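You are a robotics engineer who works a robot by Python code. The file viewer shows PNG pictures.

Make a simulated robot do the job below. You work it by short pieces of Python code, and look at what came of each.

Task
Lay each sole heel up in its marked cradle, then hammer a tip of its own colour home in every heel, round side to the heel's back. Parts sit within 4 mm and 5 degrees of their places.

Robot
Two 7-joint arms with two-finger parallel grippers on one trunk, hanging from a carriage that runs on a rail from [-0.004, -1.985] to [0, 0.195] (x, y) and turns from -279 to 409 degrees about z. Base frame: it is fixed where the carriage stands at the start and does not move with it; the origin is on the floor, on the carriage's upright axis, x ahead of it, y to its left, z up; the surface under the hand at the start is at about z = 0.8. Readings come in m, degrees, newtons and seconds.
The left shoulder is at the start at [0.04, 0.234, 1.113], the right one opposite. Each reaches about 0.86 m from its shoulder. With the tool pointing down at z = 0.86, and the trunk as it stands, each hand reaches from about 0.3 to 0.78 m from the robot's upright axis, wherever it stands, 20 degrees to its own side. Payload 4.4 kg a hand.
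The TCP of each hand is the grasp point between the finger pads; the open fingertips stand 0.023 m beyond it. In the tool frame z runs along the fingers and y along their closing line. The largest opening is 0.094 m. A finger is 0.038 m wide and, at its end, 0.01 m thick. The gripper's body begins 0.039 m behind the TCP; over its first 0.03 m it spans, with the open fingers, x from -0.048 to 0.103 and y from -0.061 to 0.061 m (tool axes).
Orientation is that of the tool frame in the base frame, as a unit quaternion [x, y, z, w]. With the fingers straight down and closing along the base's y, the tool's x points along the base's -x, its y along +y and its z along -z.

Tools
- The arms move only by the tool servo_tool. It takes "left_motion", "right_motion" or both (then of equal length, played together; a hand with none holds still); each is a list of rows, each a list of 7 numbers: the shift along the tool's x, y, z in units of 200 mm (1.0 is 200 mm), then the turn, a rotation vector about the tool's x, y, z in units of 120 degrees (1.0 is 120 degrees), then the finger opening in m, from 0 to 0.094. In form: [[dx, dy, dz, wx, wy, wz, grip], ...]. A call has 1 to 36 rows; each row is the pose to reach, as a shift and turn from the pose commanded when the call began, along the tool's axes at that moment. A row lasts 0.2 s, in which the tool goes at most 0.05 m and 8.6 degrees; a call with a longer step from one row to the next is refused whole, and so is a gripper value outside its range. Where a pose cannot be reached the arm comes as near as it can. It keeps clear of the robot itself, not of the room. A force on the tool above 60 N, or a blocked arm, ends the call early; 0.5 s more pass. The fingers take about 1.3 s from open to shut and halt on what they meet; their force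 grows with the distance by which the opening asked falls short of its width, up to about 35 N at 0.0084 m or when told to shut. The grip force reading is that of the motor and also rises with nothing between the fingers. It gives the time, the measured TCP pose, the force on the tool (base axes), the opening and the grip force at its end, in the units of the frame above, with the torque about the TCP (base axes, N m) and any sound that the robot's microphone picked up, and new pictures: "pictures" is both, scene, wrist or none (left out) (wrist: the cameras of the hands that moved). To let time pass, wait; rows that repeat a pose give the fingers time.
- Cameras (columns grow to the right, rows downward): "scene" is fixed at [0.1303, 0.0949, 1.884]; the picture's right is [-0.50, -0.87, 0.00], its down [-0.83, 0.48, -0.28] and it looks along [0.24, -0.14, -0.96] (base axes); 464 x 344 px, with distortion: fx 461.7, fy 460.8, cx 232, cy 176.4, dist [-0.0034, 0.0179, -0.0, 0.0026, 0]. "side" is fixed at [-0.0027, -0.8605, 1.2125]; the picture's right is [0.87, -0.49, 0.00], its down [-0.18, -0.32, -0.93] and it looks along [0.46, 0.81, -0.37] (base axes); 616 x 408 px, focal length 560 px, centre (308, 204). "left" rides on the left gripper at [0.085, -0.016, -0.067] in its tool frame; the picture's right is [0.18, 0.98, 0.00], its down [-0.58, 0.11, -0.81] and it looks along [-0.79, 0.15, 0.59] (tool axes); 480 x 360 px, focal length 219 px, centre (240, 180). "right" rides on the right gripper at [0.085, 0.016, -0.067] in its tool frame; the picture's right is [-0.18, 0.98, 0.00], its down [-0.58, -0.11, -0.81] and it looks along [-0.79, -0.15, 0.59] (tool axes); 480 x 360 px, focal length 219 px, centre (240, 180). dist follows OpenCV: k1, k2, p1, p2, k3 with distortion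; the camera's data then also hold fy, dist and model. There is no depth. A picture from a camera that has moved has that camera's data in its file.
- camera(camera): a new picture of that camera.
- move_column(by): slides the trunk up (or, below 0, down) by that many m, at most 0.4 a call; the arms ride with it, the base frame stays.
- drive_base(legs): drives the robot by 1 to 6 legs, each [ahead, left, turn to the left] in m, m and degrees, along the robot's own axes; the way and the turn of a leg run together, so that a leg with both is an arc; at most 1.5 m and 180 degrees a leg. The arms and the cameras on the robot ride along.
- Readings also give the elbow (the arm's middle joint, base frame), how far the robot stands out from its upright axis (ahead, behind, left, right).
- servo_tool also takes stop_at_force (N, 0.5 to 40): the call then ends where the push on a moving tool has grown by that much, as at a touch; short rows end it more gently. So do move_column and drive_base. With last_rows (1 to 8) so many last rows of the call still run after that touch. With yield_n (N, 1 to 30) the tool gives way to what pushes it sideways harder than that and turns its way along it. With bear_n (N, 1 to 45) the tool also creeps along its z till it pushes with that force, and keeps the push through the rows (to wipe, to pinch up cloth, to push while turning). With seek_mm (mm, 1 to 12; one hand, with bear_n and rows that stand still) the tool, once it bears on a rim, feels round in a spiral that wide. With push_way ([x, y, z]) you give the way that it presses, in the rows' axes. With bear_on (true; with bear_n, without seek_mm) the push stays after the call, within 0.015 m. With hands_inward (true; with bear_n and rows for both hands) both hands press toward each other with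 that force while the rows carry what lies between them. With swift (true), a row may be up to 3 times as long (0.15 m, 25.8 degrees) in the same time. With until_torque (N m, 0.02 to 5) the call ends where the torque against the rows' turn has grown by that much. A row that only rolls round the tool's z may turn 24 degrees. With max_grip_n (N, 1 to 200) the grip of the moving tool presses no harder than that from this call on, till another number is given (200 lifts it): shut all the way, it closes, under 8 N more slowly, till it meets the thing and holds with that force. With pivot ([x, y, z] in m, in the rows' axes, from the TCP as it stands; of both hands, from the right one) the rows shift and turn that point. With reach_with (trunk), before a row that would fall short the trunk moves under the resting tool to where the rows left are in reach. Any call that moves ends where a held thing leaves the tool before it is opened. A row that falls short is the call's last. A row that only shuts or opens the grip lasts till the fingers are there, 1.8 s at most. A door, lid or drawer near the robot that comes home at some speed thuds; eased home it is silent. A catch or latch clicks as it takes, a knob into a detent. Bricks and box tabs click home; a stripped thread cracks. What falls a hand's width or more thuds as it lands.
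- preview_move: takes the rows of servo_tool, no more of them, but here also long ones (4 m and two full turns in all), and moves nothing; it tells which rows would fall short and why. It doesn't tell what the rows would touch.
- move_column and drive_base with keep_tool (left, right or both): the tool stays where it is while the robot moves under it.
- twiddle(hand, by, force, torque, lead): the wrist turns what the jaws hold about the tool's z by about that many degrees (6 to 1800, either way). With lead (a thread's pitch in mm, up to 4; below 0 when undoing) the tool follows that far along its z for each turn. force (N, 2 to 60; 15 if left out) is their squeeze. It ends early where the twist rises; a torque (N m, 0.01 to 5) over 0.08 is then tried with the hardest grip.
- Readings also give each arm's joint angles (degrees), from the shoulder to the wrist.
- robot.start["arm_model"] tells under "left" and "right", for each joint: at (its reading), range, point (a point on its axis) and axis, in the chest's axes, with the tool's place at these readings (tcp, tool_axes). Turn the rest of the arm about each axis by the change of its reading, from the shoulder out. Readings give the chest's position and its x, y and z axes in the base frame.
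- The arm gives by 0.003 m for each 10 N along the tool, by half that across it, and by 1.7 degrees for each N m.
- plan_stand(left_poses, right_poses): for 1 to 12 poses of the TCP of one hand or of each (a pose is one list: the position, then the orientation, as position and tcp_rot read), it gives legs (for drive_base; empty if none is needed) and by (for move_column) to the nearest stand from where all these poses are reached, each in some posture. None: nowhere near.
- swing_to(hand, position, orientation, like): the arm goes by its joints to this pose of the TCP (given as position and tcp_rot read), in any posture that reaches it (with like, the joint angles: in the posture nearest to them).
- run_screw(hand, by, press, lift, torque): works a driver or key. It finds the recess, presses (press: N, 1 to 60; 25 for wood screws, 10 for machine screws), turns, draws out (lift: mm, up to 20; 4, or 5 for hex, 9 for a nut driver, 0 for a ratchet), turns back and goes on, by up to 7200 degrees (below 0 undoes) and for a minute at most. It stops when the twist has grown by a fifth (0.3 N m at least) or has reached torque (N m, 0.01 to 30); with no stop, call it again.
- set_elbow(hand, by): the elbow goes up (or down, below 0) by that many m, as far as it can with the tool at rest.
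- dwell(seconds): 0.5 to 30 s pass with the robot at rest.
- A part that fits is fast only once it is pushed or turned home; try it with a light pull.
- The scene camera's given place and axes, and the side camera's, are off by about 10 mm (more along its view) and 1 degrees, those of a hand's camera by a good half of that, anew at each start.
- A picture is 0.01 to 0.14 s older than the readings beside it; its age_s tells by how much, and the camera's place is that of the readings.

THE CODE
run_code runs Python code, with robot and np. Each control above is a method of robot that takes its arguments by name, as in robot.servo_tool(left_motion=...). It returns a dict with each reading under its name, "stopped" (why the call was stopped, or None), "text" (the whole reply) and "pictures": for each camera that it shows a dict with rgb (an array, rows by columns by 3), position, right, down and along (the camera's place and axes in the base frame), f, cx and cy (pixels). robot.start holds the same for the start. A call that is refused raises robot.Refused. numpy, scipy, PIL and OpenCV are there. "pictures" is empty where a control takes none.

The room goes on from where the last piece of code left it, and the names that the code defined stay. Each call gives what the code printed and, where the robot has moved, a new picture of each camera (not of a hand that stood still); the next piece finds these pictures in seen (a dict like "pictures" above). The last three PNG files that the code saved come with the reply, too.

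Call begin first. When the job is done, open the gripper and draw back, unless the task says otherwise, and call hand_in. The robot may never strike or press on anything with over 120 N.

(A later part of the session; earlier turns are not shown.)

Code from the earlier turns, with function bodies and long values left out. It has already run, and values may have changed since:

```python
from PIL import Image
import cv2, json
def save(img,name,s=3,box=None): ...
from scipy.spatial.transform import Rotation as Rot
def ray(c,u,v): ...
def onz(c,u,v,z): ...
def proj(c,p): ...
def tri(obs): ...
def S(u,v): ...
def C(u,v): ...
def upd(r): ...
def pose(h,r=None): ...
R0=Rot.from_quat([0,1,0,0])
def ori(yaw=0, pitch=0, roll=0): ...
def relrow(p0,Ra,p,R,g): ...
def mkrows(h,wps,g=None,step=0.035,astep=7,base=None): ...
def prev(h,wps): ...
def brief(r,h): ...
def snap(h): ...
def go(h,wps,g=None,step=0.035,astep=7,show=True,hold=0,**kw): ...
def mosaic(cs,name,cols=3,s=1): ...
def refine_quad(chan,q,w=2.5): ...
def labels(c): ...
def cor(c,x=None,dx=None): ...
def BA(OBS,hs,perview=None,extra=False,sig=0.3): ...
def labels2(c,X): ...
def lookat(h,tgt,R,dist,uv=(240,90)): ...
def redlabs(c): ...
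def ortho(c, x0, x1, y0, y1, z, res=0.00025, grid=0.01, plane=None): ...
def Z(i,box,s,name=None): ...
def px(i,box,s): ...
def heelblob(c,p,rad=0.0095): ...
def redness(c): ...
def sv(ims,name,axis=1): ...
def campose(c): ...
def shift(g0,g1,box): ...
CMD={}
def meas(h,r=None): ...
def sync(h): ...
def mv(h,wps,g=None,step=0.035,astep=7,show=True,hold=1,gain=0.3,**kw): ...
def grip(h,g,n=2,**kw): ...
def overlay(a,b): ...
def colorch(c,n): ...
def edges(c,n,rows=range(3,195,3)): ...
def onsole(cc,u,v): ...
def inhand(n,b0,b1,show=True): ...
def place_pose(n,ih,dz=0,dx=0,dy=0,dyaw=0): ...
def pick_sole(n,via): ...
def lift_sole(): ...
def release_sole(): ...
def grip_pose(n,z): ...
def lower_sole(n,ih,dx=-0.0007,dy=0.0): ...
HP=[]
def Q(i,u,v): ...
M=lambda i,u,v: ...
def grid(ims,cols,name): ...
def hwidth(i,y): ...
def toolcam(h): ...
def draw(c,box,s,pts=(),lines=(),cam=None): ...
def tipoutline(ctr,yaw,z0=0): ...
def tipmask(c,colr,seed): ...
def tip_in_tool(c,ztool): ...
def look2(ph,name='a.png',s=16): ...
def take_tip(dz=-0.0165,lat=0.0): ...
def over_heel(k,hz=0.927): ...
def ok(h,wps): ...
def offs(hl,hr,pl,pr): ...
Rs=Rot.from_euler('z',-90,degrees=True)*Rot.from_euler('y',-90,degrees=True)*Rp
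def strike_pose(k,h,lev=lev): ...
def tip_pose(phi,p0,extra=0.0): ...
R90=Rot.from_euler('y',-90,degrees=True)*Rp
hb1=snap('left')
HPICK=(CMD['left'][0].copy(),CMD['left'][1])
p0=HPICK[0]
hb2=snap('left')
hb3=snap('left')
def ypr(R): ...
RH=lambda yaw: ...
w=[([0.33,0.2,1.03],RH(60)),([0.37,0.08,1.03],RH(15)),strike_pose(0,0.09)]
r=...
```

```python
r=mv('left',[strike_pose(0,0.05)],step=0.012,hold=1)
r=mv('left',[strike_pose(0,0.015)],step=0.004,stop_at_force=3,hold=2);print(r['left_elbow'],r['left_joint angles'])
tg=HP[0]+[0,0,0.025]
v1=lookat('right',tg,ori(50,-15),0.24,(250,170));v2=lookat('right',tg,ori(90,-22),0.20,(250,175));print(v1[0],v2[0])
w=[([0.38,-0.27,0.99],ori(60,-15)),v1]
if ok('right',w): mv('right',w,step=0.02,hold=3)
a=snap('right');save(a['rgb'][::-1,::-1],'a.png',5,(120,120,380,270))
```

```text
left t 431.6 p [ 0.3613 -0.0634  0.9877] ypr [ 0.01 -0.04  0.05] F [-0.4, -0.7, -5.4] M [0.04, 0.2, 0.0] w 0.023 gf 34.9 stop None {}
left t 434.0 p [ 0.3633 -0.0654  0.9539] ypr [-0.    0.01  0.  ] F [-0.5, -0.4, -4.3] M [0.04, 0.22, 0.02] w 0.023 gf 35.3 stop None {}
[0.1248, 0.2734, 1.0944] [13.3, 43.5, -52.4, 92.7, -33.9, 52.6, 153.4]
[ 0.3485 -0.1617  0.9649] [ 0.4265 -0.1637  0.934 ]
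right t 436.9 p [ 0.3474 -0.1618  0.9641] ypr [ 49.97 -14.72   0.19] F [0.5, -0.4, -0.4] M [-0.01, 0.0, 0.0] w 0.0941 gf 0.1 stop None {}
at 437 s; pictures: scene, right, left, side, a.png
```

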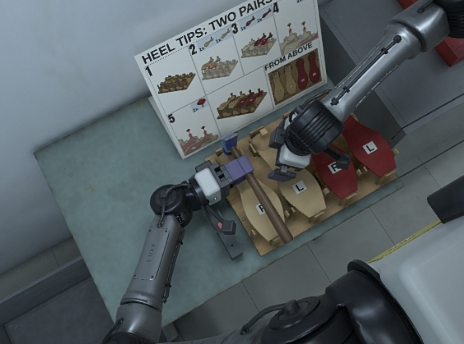

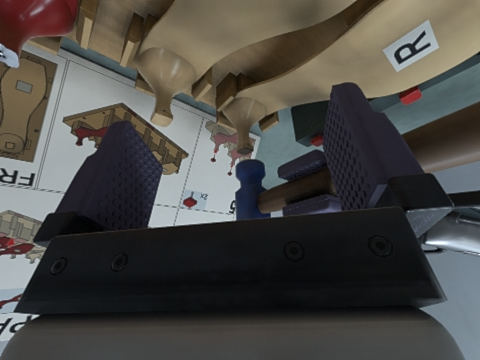

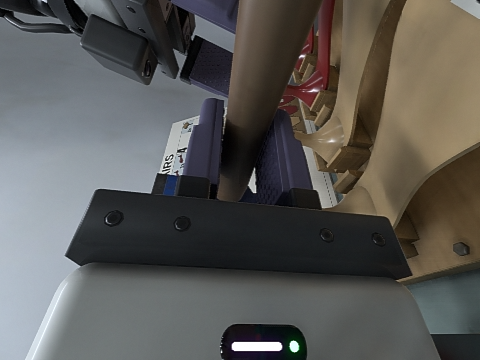

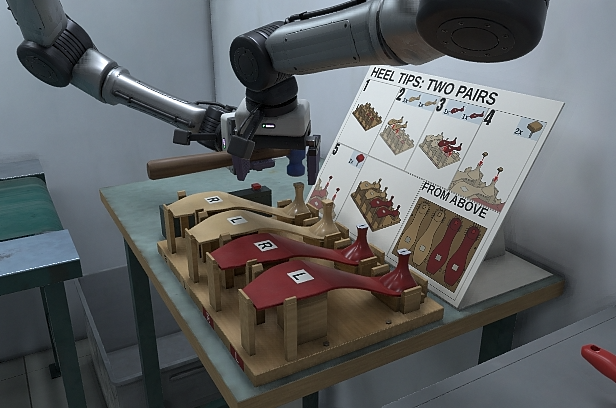

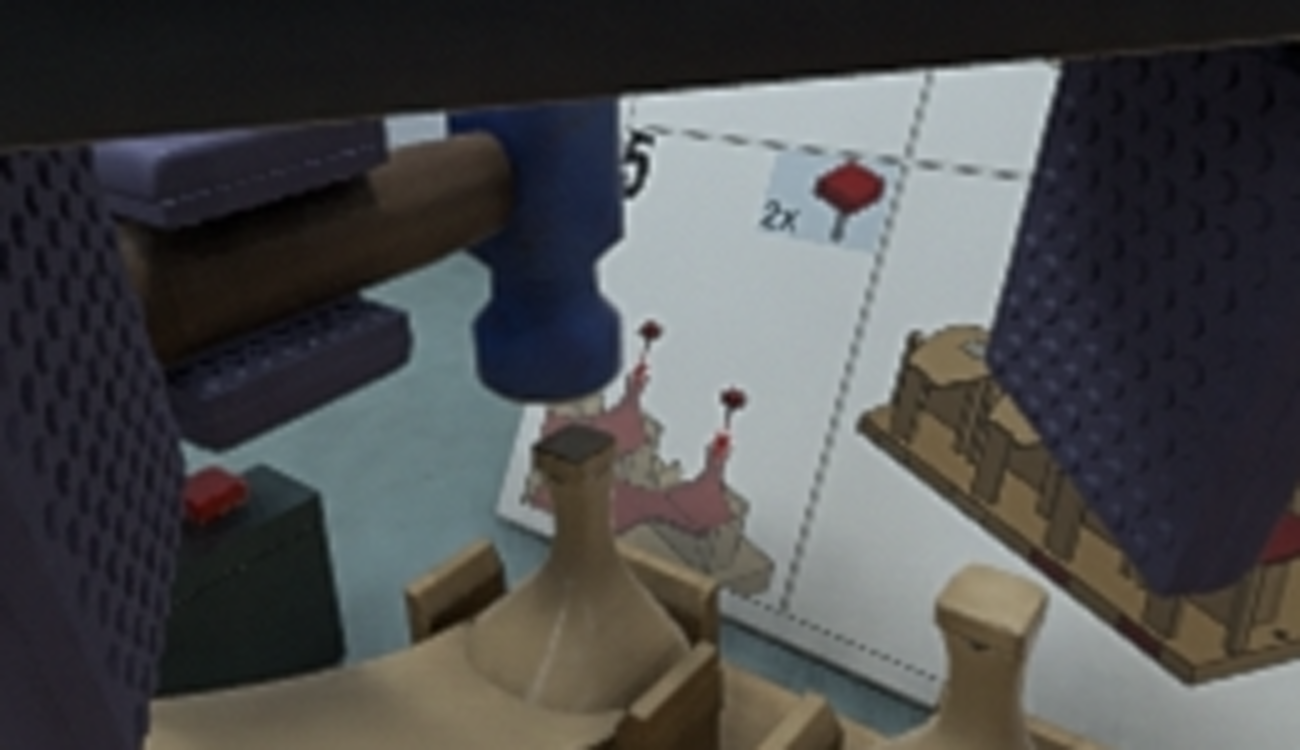

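```python
va=a
w=[([0.39,-0.2,0.975],ori(70,-15)),(v2[0]+[0,-0.012,0.004],v2[1])]
if ok('right',w): mv('right',w,step=0.02,hold=3)
a=snap('right');vb=a;save(a['rgb'][::-1,::-1],'a.png',5,(120,120,380,270))
```

```text
right t 439.0 p [ 0.4268 -0.1759  0.9383] ypr [ 89.94 -22.15  -0.21] F [-0.1, 0.4, 1.2] M [0.01, 0.0, 0.0] w 0.0941 gf 0.1 stop None {}
at 439 s; pictures: scene, right, side, a.png
```

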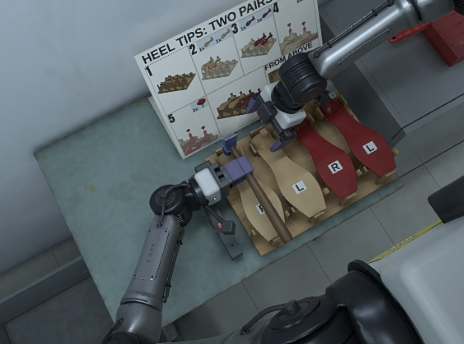

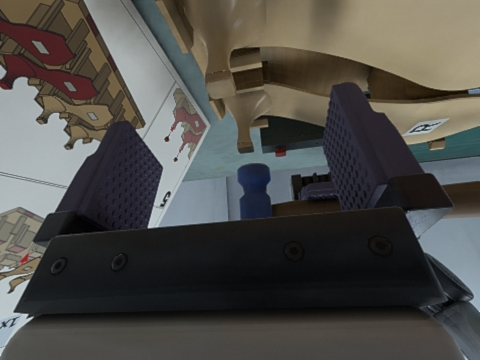

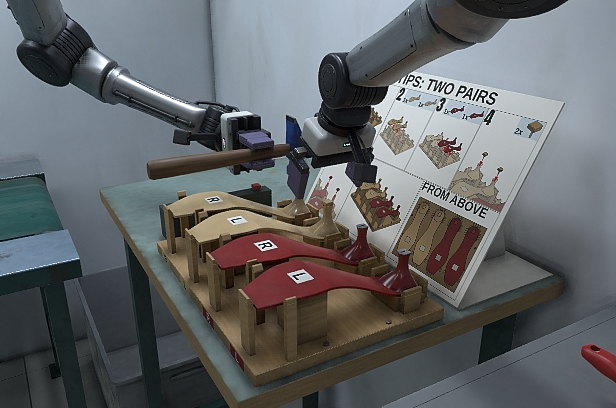

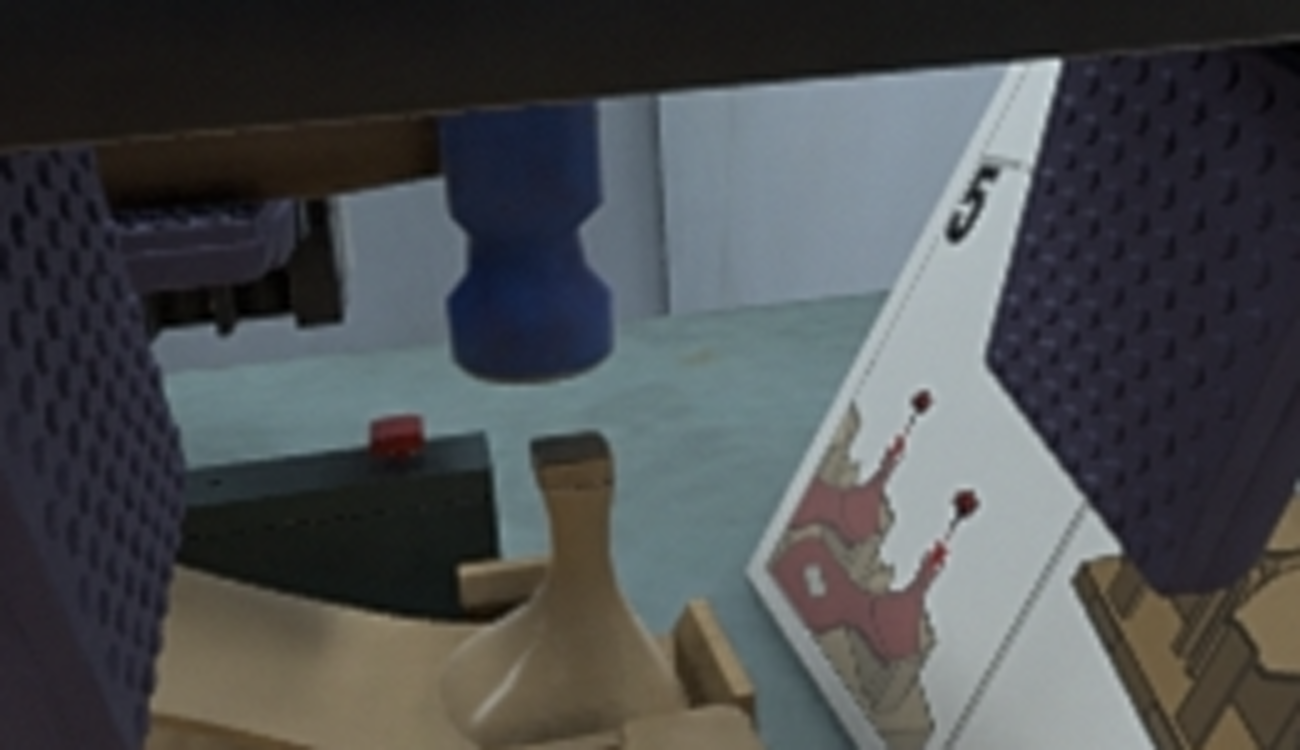

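```python
def fl(c,x,y,box=(120,120),s=5): return (cor(c),479-(box[0]+(x+.5)/s-.5),359-(box[1]+(y+.5)/s-.5))
fc,e1=tri([fl(va,551,377),fl(vb,533,368)]);tt,e2=tri([fl(va,574,443),fl(vb,570,447)]);print(fc,e1,tt,e2,(tt-fc)*1000)
p,R=meas('left');FACE=R.inv().apply(fc-p);print('face in tool',FACE,p)
for n,xy in[('housing front low corner',(341,322)),('nub',(225,335))]:
    o,d=ray(*fl(vb,*xy));q=o+d*(p[1]+0.039-o[1])/d[1];print(n,q,R.inv().apply(q-p))
```

```text
[ 0.4262 -0.0746  0.905 ] [0.17, 0.17] [ 0.4316 -0.0749  0.8877] [0.65, 0.65] [  5.4662  -0.3174 -17.3497]
face in tool [-0.0635  0.0478  0.0104] [ 0.3626 -0.0642  0.9528]
housing front low corner [ 0.3885 -0.0252  0.9053] [-0.0259  0.0476 -0.0389]
nub [ 0.3632 -0.0252  0.9052] [-0.0006  0.0476 -0.039 ]
at 439 s; pictures: none, as the robot has not moved
```

```python
p,R=CMD['left']
p=p+[0.0052,-0.0003,0]
mv('left',[(p,Rs)],step=0.002,hold=2,gain=0)
pre=snap('right')
r=mv('left',[(p+[0,0,-0.021],Rs)],step=0.0007,stop_at_force=2.5,hold=1,gain=0)
print(r['text'])
a=snap('right');save(a['rgb'][::-1,::-1],'a.png',7,(160,140,300,260))
```

```text
left t 440.1 p [ 0.3682 -0.0652  0.9534] ypr [-0.06 -0.03 -0.02] F [-0.4, 0.5, -4.7] M [0.04, 0.19, 0.02] w 0.023 gf 35.1 stop None {}
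left t 445.9 p [ 0.3673 -0.065   0.9373] ypr [ 0.06  0.17 -0.03] F [0.2, 0.6, -4.0] M [0.02, 0.13, -0.02] w 0.023 gf 34.8 stop stopped in row 26 (left hand): the force on the tool changed by as much as was asked; the commanded pose now lies on the row's line, as far along as the tool got {}
time: 445.9
left_position: [0.3672, -0.0643, 0.9378]
left_tcp_rot: [0.001, 0.707, -0.707, 0.001]
left_ft_force: [0.2, 0.6, -4.0]
left_moment: [0.02, 0.13, -0.02]
left_grip_width: 0.023
left_grip_force: 34.8
left_joint angles: [13.7, 41.6, -52.8, 88.5, -33.7, 54.6, 151.4]
left_elbow: [0.1303, 0.2629, 1.0895]
right_position: [0.4263, -0.1761, 0.9391]
right_tcp_rot: [-0.694, 0.694, 0.135, 0.137]
right_ft_force: [-0.2, -0.7, -0.5]
right_moment: [-0.02, -0.01, -0.01]
right_grip_width: 0.0941
right_grip_force: 0.0
right_joint angles: [71.9, 17.5, -114.4, 95.5, 68.9, -41.3, -3.6]
right_elbow: [0.3867, -0.5223, 1.2463]
left joints allow a turn about the tool's z of: [340.0, -80.0]
trunk travel left (down, up): [-0.508, 0.262]
robot x, y, heading: [0.0043, -0.1985, -0.0]
stands out: [0.488, 0.094, 0.548, 0.394]
chest position: [0.0001, -0.2005, 1.3711]
chest axes: [[1.0, -0.0001, -0.0001], [0.0001, 1.0, 0.0], [0.0001, 0.0, 1.0]]
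stopped in row 26 (left hand): the force on the tool changed by as much as was asked; the commanded pose now lies on the row's line, as far along as the tool got
at 446 s; pictures: scene, left, side, a.png
```

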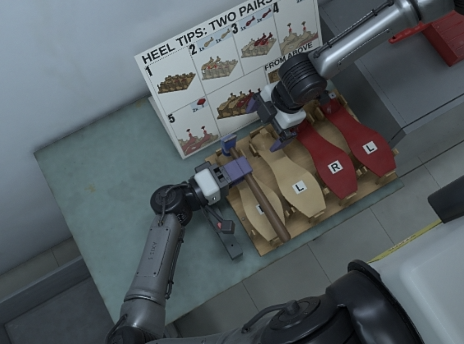

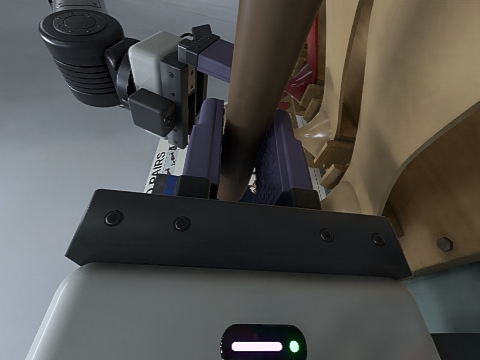

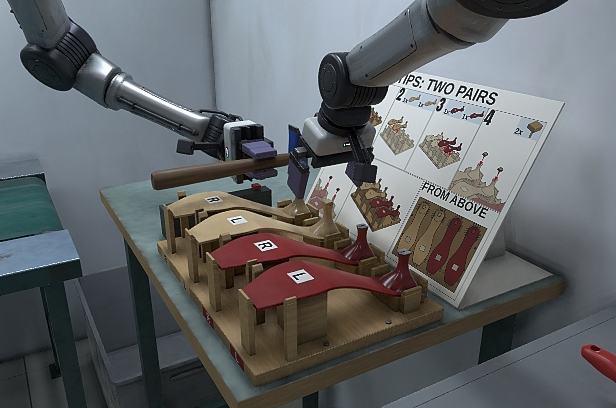

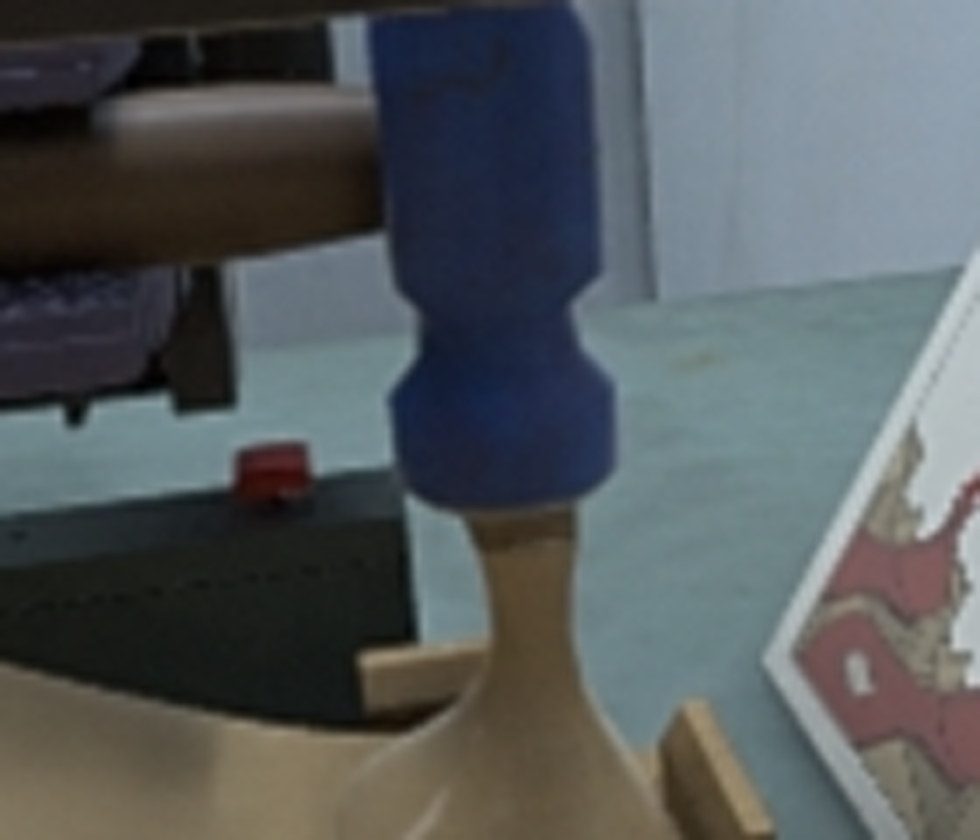

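```python
ZC=0.9368
pc=np.array([0.3692,-0.0648,ZC])
mv('left',[(pc+[0,0,0.02],Rs)],step=0.005,hold=1,gain=0)
mv('left',[(pc+[0,0,0.12],Rs)],step=0.02,hold=2,gain=0)
def stroke(pc,R,hs,top=0.12):
    p0,Ra=CMD['left']
    rows=[relrow(p0,Ra,pc+[0,0,h],R,0.0) for h in hs]
    r=upd(robot.servo_tool(left_motion=rows,swift=True))
    base={'stopped','text','time','pictures','trunk travel left (down, up)','robot x, y, heading','stands out','chest position','chest axes'}
    ex={k:v for k,v in r.items() if k not in base and not k.startswith(('left','right'))}
    brief(r,'left');print(ex,[l for l in r['text'].split('\n') if ':' not in l or 'sound' in l or 'hear' in l])
    if r['stopped']: sync('left')
    else: CMD['left']=(pc+[0,0,hs[-1]],R)
    return r
h0=snap('left')
r=stroke(pc,Rs,[0.025,0.025,0.075,0.12,0.12])
h1=snap('left');Z({'rgb':overlay(h0['rgb'],h1['rgb'])},(140,0,360,220),3.5,'a.png');
```

```text
left t 447.3 p [ 0.3697 -0.0645  0.957 ] ypr [0.04 0.01 0.03] F [-0.6, -0.4, -4.6] M [0.01, 0.18, 0.0] w 0.023 gf 35.0 stop None {}
left t 448.9 p [ 0.3694 -0.0646  1.0553] ypr [ 0.04 -0.08  0.02] F [0.3, 0.8, -4.6] M [0.05, 0.22, -0.03] w 0.023 gf 34.9 stop None {}
left t 450.4 p [ 0.3703 -0.0654  1.0567] ypr [-0.  0. -0.] F [0.9, 0.2, -4.0] M [0.06, 0.18, 0.03] w 0.023 gf 34.8 stop None
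{} []
at 450 s; pictures: scene, left, side, a.png
```

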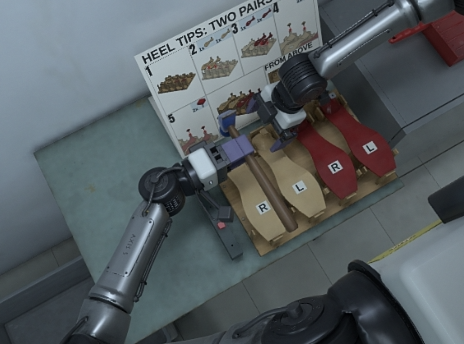

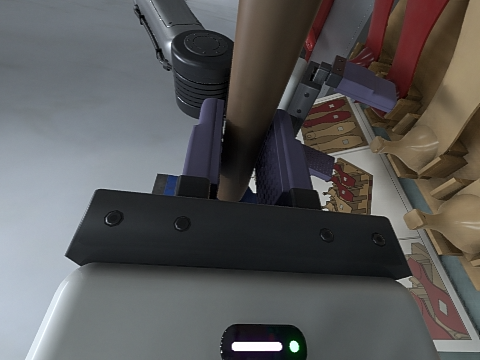

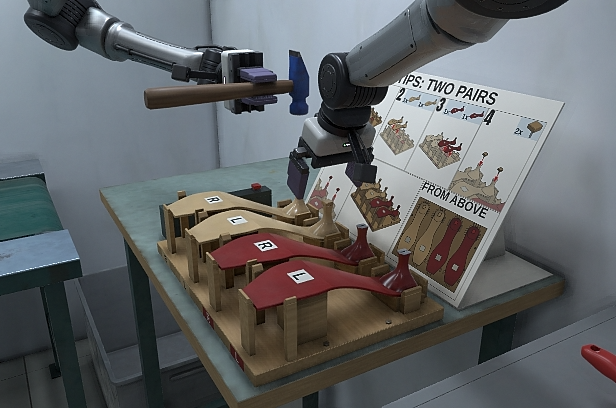

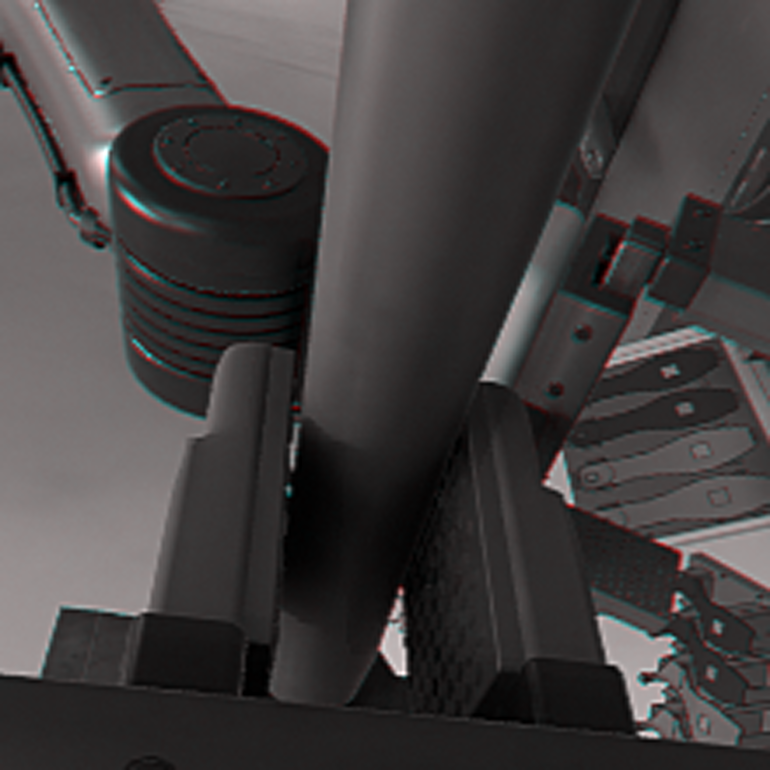

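```python
def avg(h,n=4):
    cs=[robot.camera(camera=h)['pictures'][h]['rgb'].astype(float) for i in range(n)]
    c=snap(h);c['rgb']=np.round((sum(cs)+c['rgb'])/(n+1)).astype(np.uint8);return c
TBOX=np.array([225,125,269,169])
def cmp_tip(t0,t1,h0,h1,box=None):
    box=TBOX if box is None else box
    f=lambda c:(255*(Z(c,box,12)/255)**0.75).clip(0,255).astype(np.uint8)[::-1,::-1]
    sv([f(t0),f(t1),f({'rgb':overlay(t0['rgb'],t1['rgb'])})],'a.png')
    Z({'rgb':overlay(h0['rgb'],h1['rgb'])},(140,0,360,220),2.5,'b.png')
t0=avg('right');h0=snap('left');T00=t0
r=stroke(pc,Rs,[-0.004,-0.004,0.06,0.12,0.12]);print(r['text'])
t1=avg('right');h1=snap('left');cmp_tip(t0,t1,h0,h1)
```

```text
left t 451.8 p [ 0.3712 -0.0648  1.0554] ypr [-0.  0. -0.] F [0.6, 0.6, -6.3] M [0.04, 0.23, 0.01] w 0.023 gf 34.7 stop None
{} []
time: 451.8
left_position: [0.3712, -0.0648, 1.0554]
left_tcp_rot: [0.0, 0.707, -0.707, 0.0]
left_ft_force: [0.6, 0.6, -6.3]
left_moment: [0.04, 0.23, 0.01]
left_grip_width: 0.023
left_grip_force: 34.7
left_joint angles: [22.3, 53.1, -57.7, 108.5, -28.2, 42.6, 160.7]
left_elbow: [0.1464, 0.3175, 1.1502]
right_position: [0.4262, -0.1764, 0.9391]
right_tcp_rot: [-0.694, 0.694, 0.135, 0.137]
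right_ft_force: [0.3, 0.8, -0.2]
right_moment: [-0.02, -0.02, -0.03]
right_grip_width: 0.0941
right_grip_force: 0.0
right_joint angles: [71.9, 17.5, -114.4, 95.4, 68.9, -41.3, -3.6]
right_elbow: [0.3867, -0.5223, 1.2463]
left joints allow a turn about the tool's z of: [360.0, -70.0]
trunk travel left (down, up): [-0.508, 0.262]
robot x, y, heading: [0.0042, -0.1985, -0.0]
stands out: [0.488, 0.094, 0.6, 0.394]
chest position: [0.0001, -0.2007, 1.3714]
chest axes: [[1.0, -0.0001, -0.0002], [0.0001, 1.0, -0.0001], [0.0002, 0.0001, 1.0]]
at 452 s; pictures: scene, side, a.png, b.png
```

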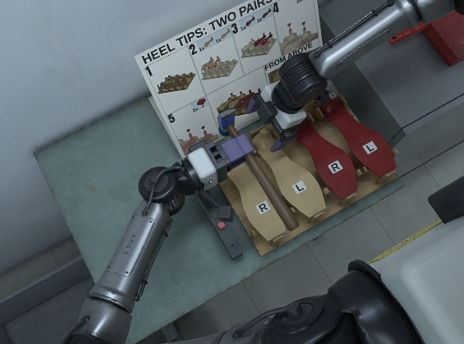

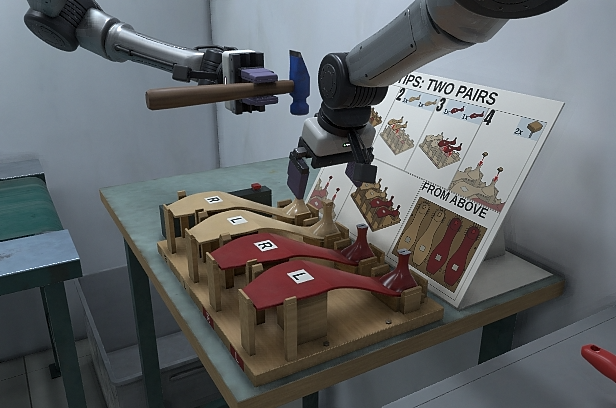

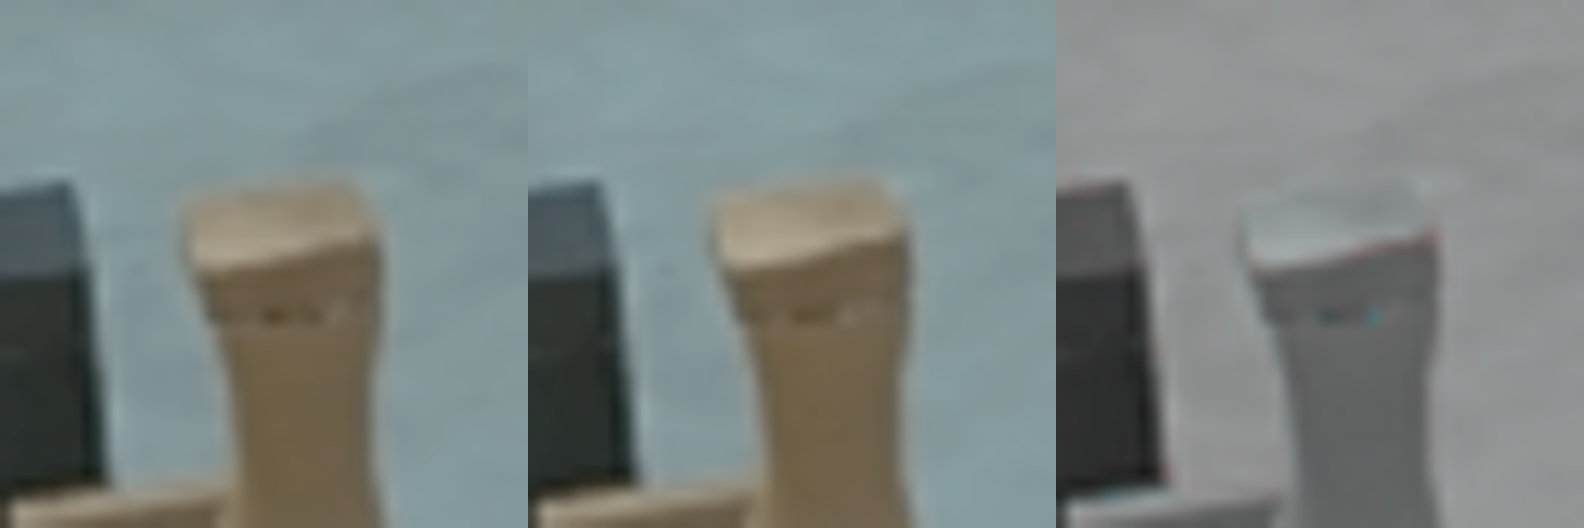

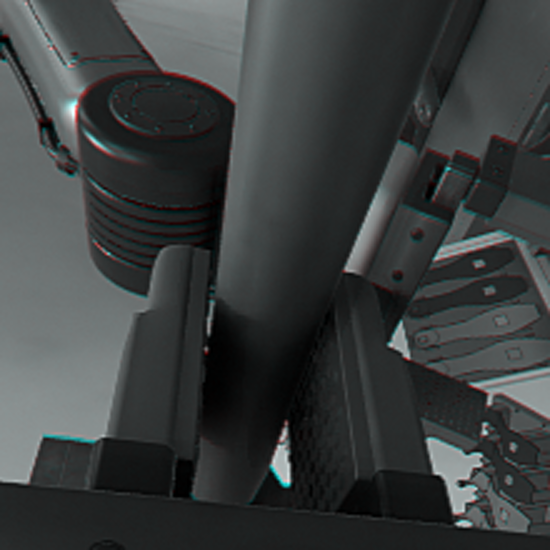

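```python
PARK=(np.array([0.36,0.10,1.04]),Rs)
if ok('left',[PARK]): mv('left',[PARK],step=0.02)
mv('right',[([0.42,-0.19,0.97],ori(80,-10)),([0.431,-0.10,0.96],ori(0))],g=0.03)
grip('right',0.0,max_grip_n=10)
c=snap('right');tcr=toolcam('right')
im=draw(c,np.array([160,80,300,220]),6,pts=[(0.019,0,0.023),(0.019,0.01,0.023),(0.019,-0.01,0.023),(0,0,0)],lines=[[(0.019,0,0.023),(0.019,0,-0.03)]],cam=tcr)
Image.fromarray(im).save('a.png')
mv('right',[([0.4312,-0.0757,0.925],ori(0))],step=0.012,hold=2)
r=mv('right',[([0.4312,-0.0757,0.908],ori(0))],step=0.0006,stop_at_force=2,hold=0)
```

```text
left t 454.2 p [0.3611 0.0992 1.0397] ypr [-0.05 -0.05 -0.  ] F [-0.1, 0.3, -4.1] M [0.04, 0.18, -0.01] w 0.023 gf 35.5 stop None {}
right t 457.6 p [ 0.4326 -0.099   0.9611] ypr [-0.12 -0.3  -0.03] F [0.4, 0.0, -0.4] M [-0.01, -0.02, 0.02] w 0.0292 gf 0.0 stop None {}
right t 460.0 p [ 0.4318 -0.1002  0.9599] ypr [-0.11 -0.11  0.  ] F [-0.4, 1.0, 0.2] M [0.02, -0.01, 0.01] w 0.0 gf 0.1 stop None
right t 461.3 p [ 0.431  -0.0744  0.925 ] ypr [-0.12 -0.16 -0.1 ] F [-0.4, 0.5, 0.6] M [0.02, 0.01, 0.02] w 0.0 gf 0.1 stop None {}
right t 466.1 p [ 0.4312 -0.0765  0.9138] ypr [-0.05 -0.08 -0.05] F [0.3, -0.2, -0.1] M [-0.03, 0.01, 0.02] w 0.0 gf 0.3 stop stopped in row 21 (right hand): the force on the tool changed by as much as was asked; the commanded pose now lies on the row's line, as far along as the tool got {}
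at 466 s; pictures: scene, right, left, side, a.png
```

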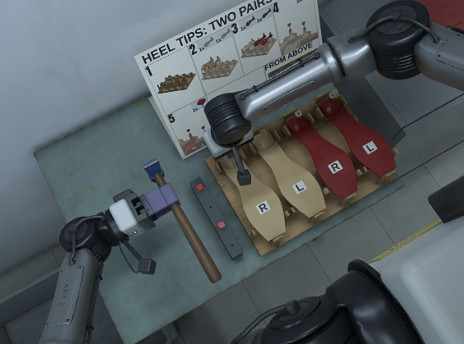

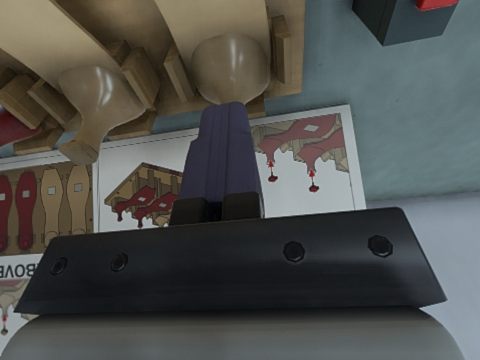

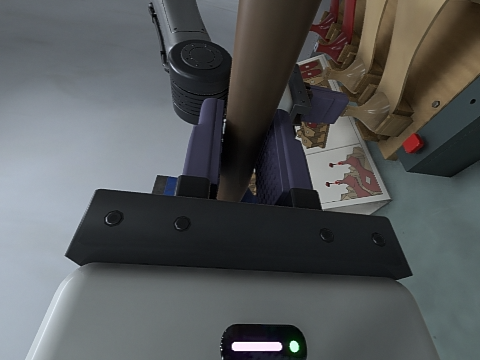

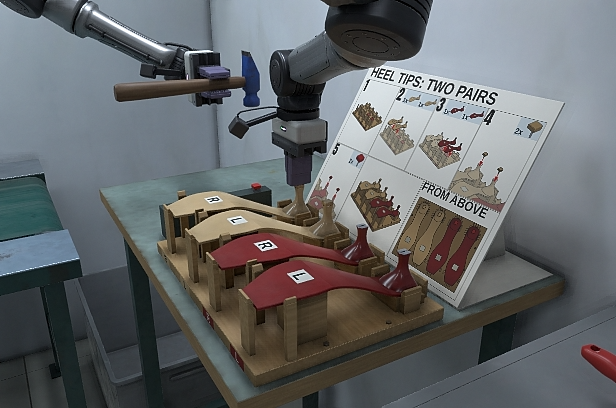

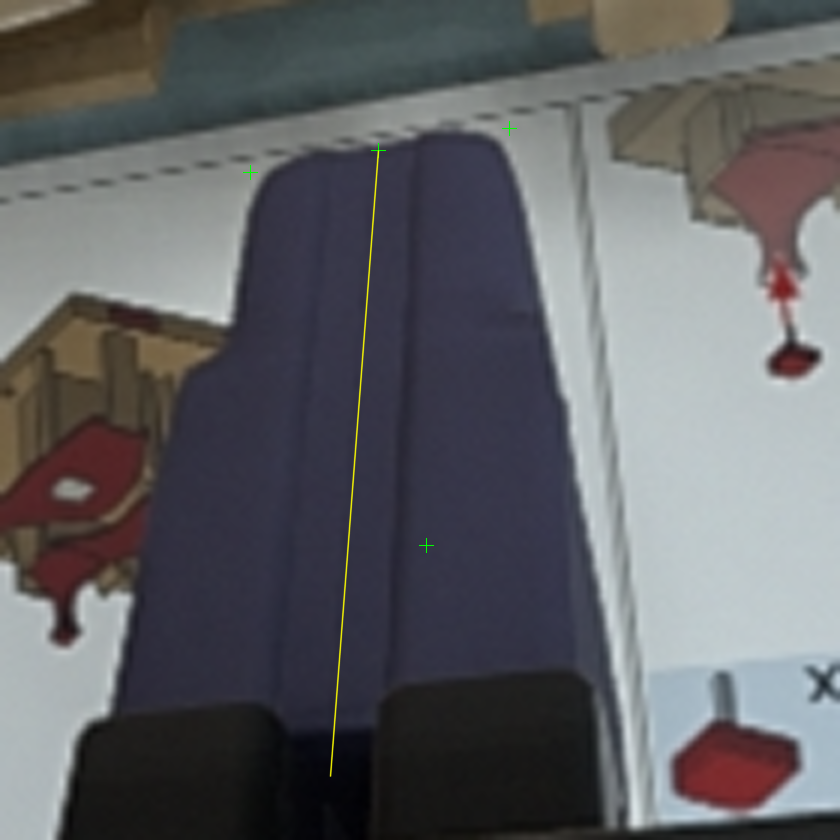

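```python
def tipedges(c,ztool):
    tc=toolcam(c['h']);xs=np.arange(-0.013,0.013,0.0001);ys=np.arange(-0.013,0.013,0.0001)
    Y,Xg=np.meshgrid(ys,xs[::-1]);uv=proj(tc,np.stack([Xg,Y,0*Y+ztool],-1).reshape(-1,3)).reshape(*Y.shape,2).astype(np.float32)
    im=cv2.remap(c['rgb'],uv[...,0],uv[...,1],cv2.INTER_CUBIC);im=(255*(im/255)**0.7).astype(np.uint8);im=cv2.resize(im,None,fx=2,fy=2)
    for k in range(-10,11,5): cv2.line(im,(260+k*20,0),(260+k*20,14 if k else 520),(255,255,0),1);cv2.line(im,(0,260+k*20),(14 if k else 520,260+k*20),(255,255,0),1)
    return im
p,R=CMD['right']
mv('right',[(p+[0,0,0.003],R)],hold=1,gain=0);grip('right',0.026)
r=mv('right',[([0.4312,-0.0757,0.9098],ori(0))],step=0.001,stop_at_force=2.5,hold=2,gain=0)
c=snap('right');Image.fromarray(tipedges(c,0.0195)).save('a.png');Z(c,(180,80,280,170),8,'b.png');
```

```text
right t 466.9 p [ 0.4306 -0.0754  0.9158] ypr [-0.09 -0.12 -0.05] F [0.5, 0.4, 0.8] M [0.04, -0.01, -0.02] w 0.0 gf 0.0 stop None {}
right t 468.0 p [ 0.4302 -0.0763  0.9162] ypr [-0.11 -0.11 -0.11] F [0.9, 0.4, 0.3] M [0.01, 0.03, -0.02] w 0.0258 gf 0.1 stop None
right t 470.2 p [ 0.4314 -0.0755  0.9092] ypr [-0.08 -0.12 -0.07] F [0.7, 0.2, -0.1] M [-0.03, 0.02, -0.03] w 0.0258 gf 0.1 stop None {}
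at 470 s; pictures: scene, right, side, a.png, b.png
```

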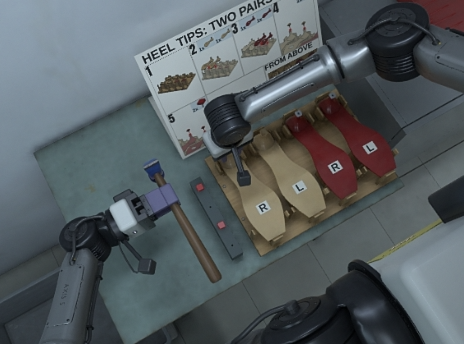

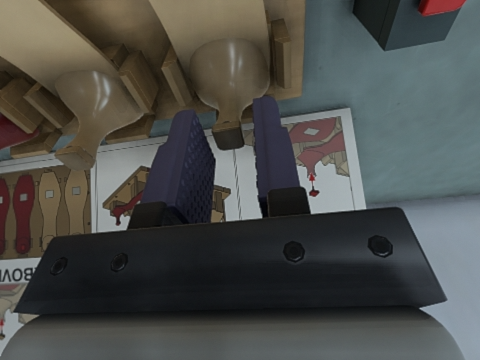

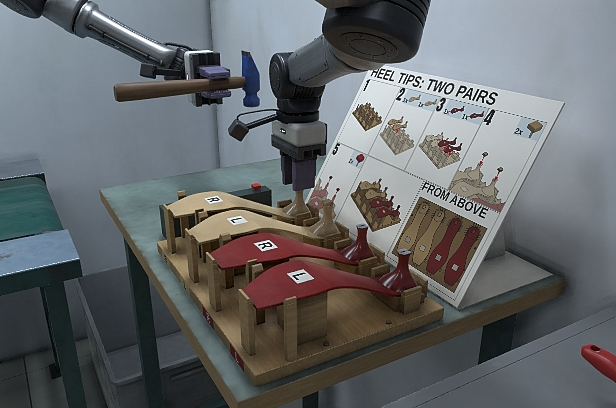

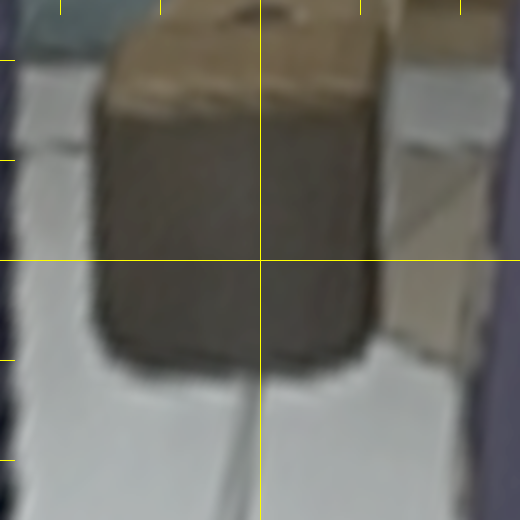

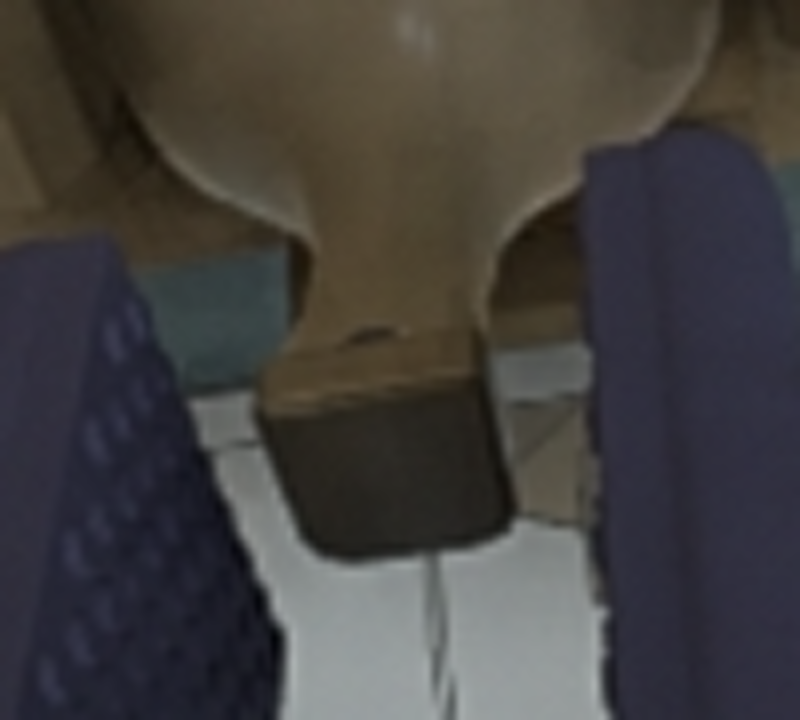

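```python
p,R=CMD['right']
mv('right',[(p+[-0.0005,-0.0008,0.0004],R)],hold=2,gain=0)
def pull(dz=0.003):
    a0=snap('right');grip('right',0.0,max_grip_n=10);a1=snap('right');s1=snap('side')
    p,R=CMD['right']
    r=mv('right',[(p+[0,0,dz],R)],step=0.0005,stop_at_force=3,hold=3,gain=0)
    a2=snap('right');s2=snap('side')
    grid([(255*(Z(x,(180,60,280,160),5)/255)**0.7).astype(np.uint8) for x in(a0,a1,a2)],3,'a.png')
    u,v=proj(cor(s1),p).astype(int);save(overlay(s1['rgb'],s2['rgb']),'b.png',8,(u-60,v-10,u+50,v+75))
    return p
pp=pull()
```

```text
right t 470.9 p [ 0.4315 -0.0757  0.9093] ypr [-0.09 -0.12 -0.08] F [-0.3, 0.2, -0.9] M [-0.02, -0.02, -0.02] w 0.0258 gf 0.1 stop None {}
right t 472.5 p [ 0.4315 -0.0757  0.9096] ypr [-0.11  0.11  0.11] F [1.0, -0.2, 1.1] M [0.0, 0.01, 0.01] w 0.0146 gf 9.1 stop None
right t 474.5 p [ 0.4312 -0.0762  0.9135] ypr [-0.05  0.17  0.05] F [0.6, -0.1, 0.4] M [0.02, -0.02, -0.03] w 0.0146 gf 8.9 stop None {}
at 475 s; pictures: scene, right, side, a.png, b.png
```

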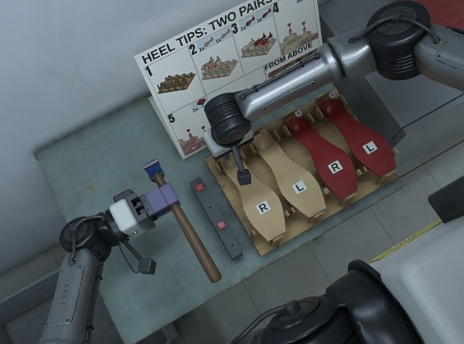

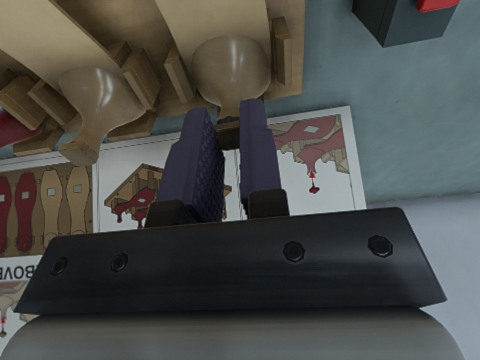

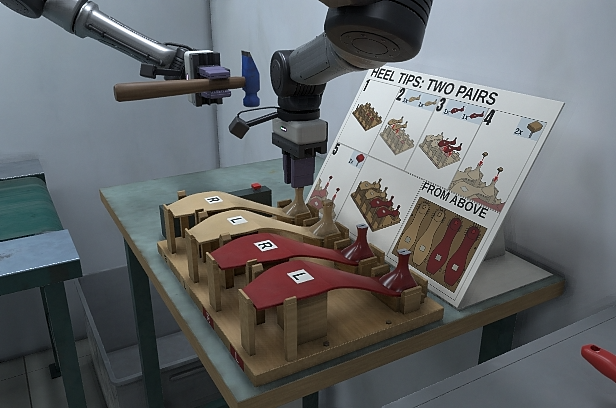

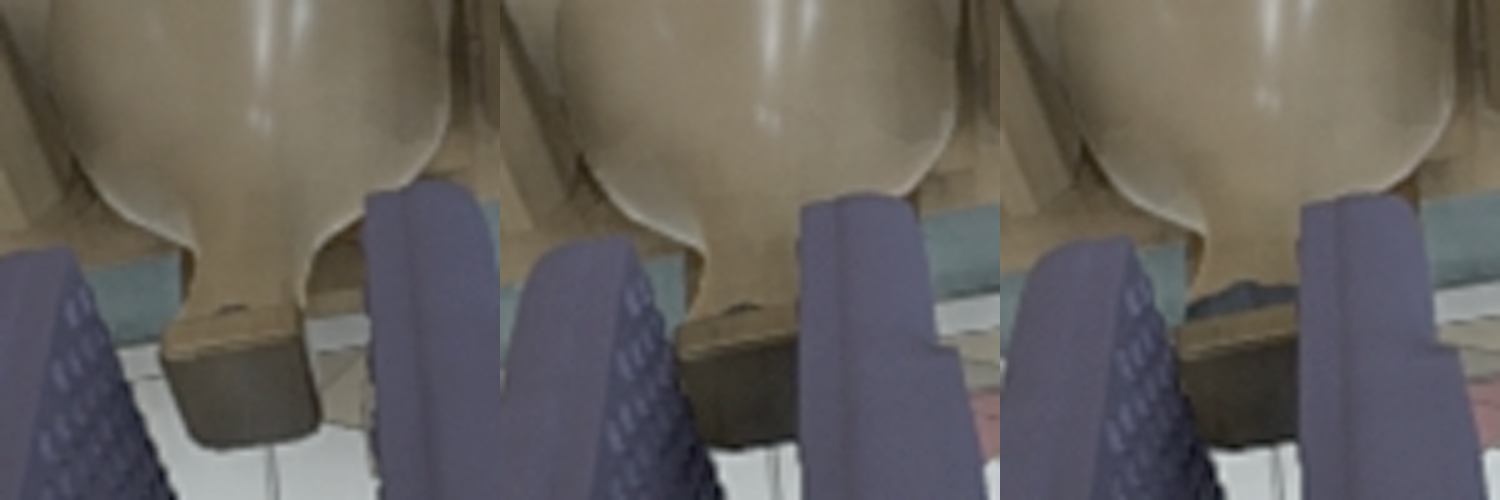

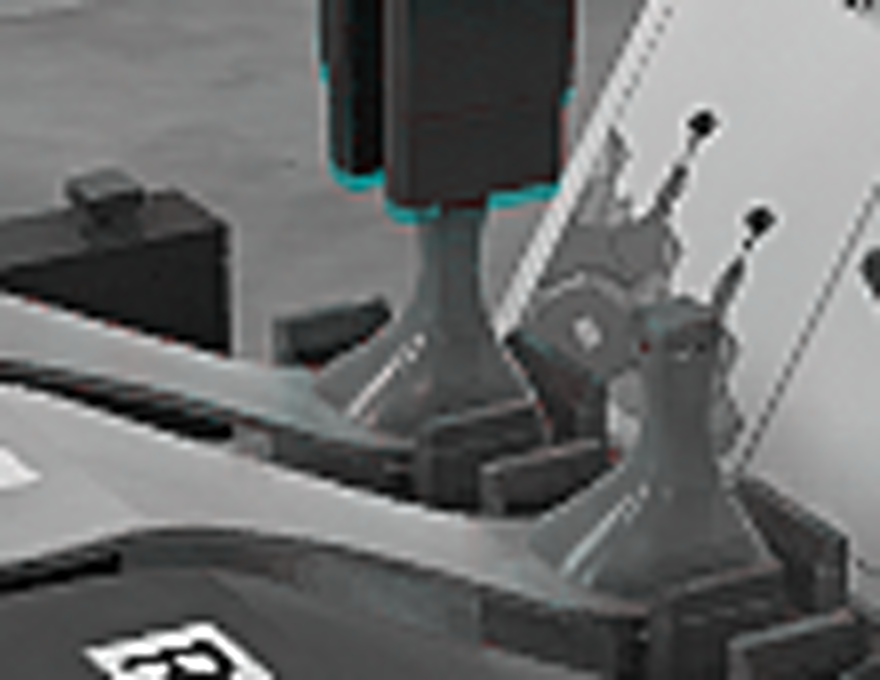

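```python
def unpull(p):
    R=CMD['right'][1]
    mv('right',[(p+[0,0,-0.0003],R)],step=0.0005,stop_at_force=3,hold=2,gain=0)
    grip('right',0.026);a=snap('right')
    p,R=CMD['right'];mv('right',[(p+[0,0,0.05],R)],step=0.008)
    return a
def watch(k):
    v=lookat('right',HP[k]+[0,0,0.025],ori(90,-22),0.20,(250,175));v=(v[0]+[0,-0.02,0.006],v[1])
    w=[([0.425,HP[k][1]-0.09,0.975],ori(45,-5)),([0.425,HP[k][1]-0.12,0.97],ori(90,-15)),v]
    if ok('right',w): mv('right',w,g=0.094,step=0.02,hold=2)
a=unpull(pp);Image.fromarray(tipedges(a,0.0195)).save('a.png')
watch(0)
mv('left',[(pc+[0,0,0.12],Rs)],step=0.02,hold=2)
```

```text
right t 476.5 p [ 0.4307 -0.0755  0.9101] ypr [-0.06  0.16  0.04] F [0.1, -0.2, -0.1] M [-0.02, 0.0, -0.01] w 0.0146 gf 8.7 stop None {}
right t 477.5 p [ 0.4289 -0.0752  0.9109] ypr [-0.11  0.11  0.11] F [0.7, 0.2, 0.8] M [0.01, 0.05, -0.01] w 0.0266 gf 0.1 stop None
right t 479.3 p [ 0.4316 -0.0754  0.9599] ypr [-0.09  0.18  0.12] F [0.2, -0.7, -0.3] M [0.02, 0.01, 0.01] w 0.0266 gf 0.0 stop None {}
right t 483.0 p [ 0.4262 -0.184   0.9403] ypr [ 90.08 -22.12  -0.13] F [-0.2, -0.9, -1.0] M [0.0, -0.01, 0.0] w 0.0941 gf 0.0 stop None {}
left t 485.4 p [ 0.3706 -0.0632  1.0561] ypr [ 0.01 -0.06  0.03] F [0.6, -0.1, -4.2] M [0.06, 0.24, 0.0] w 0.023 gf 35.1 stop None {}
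at 485 s; pictures: scene, right, left, side, a.png
```

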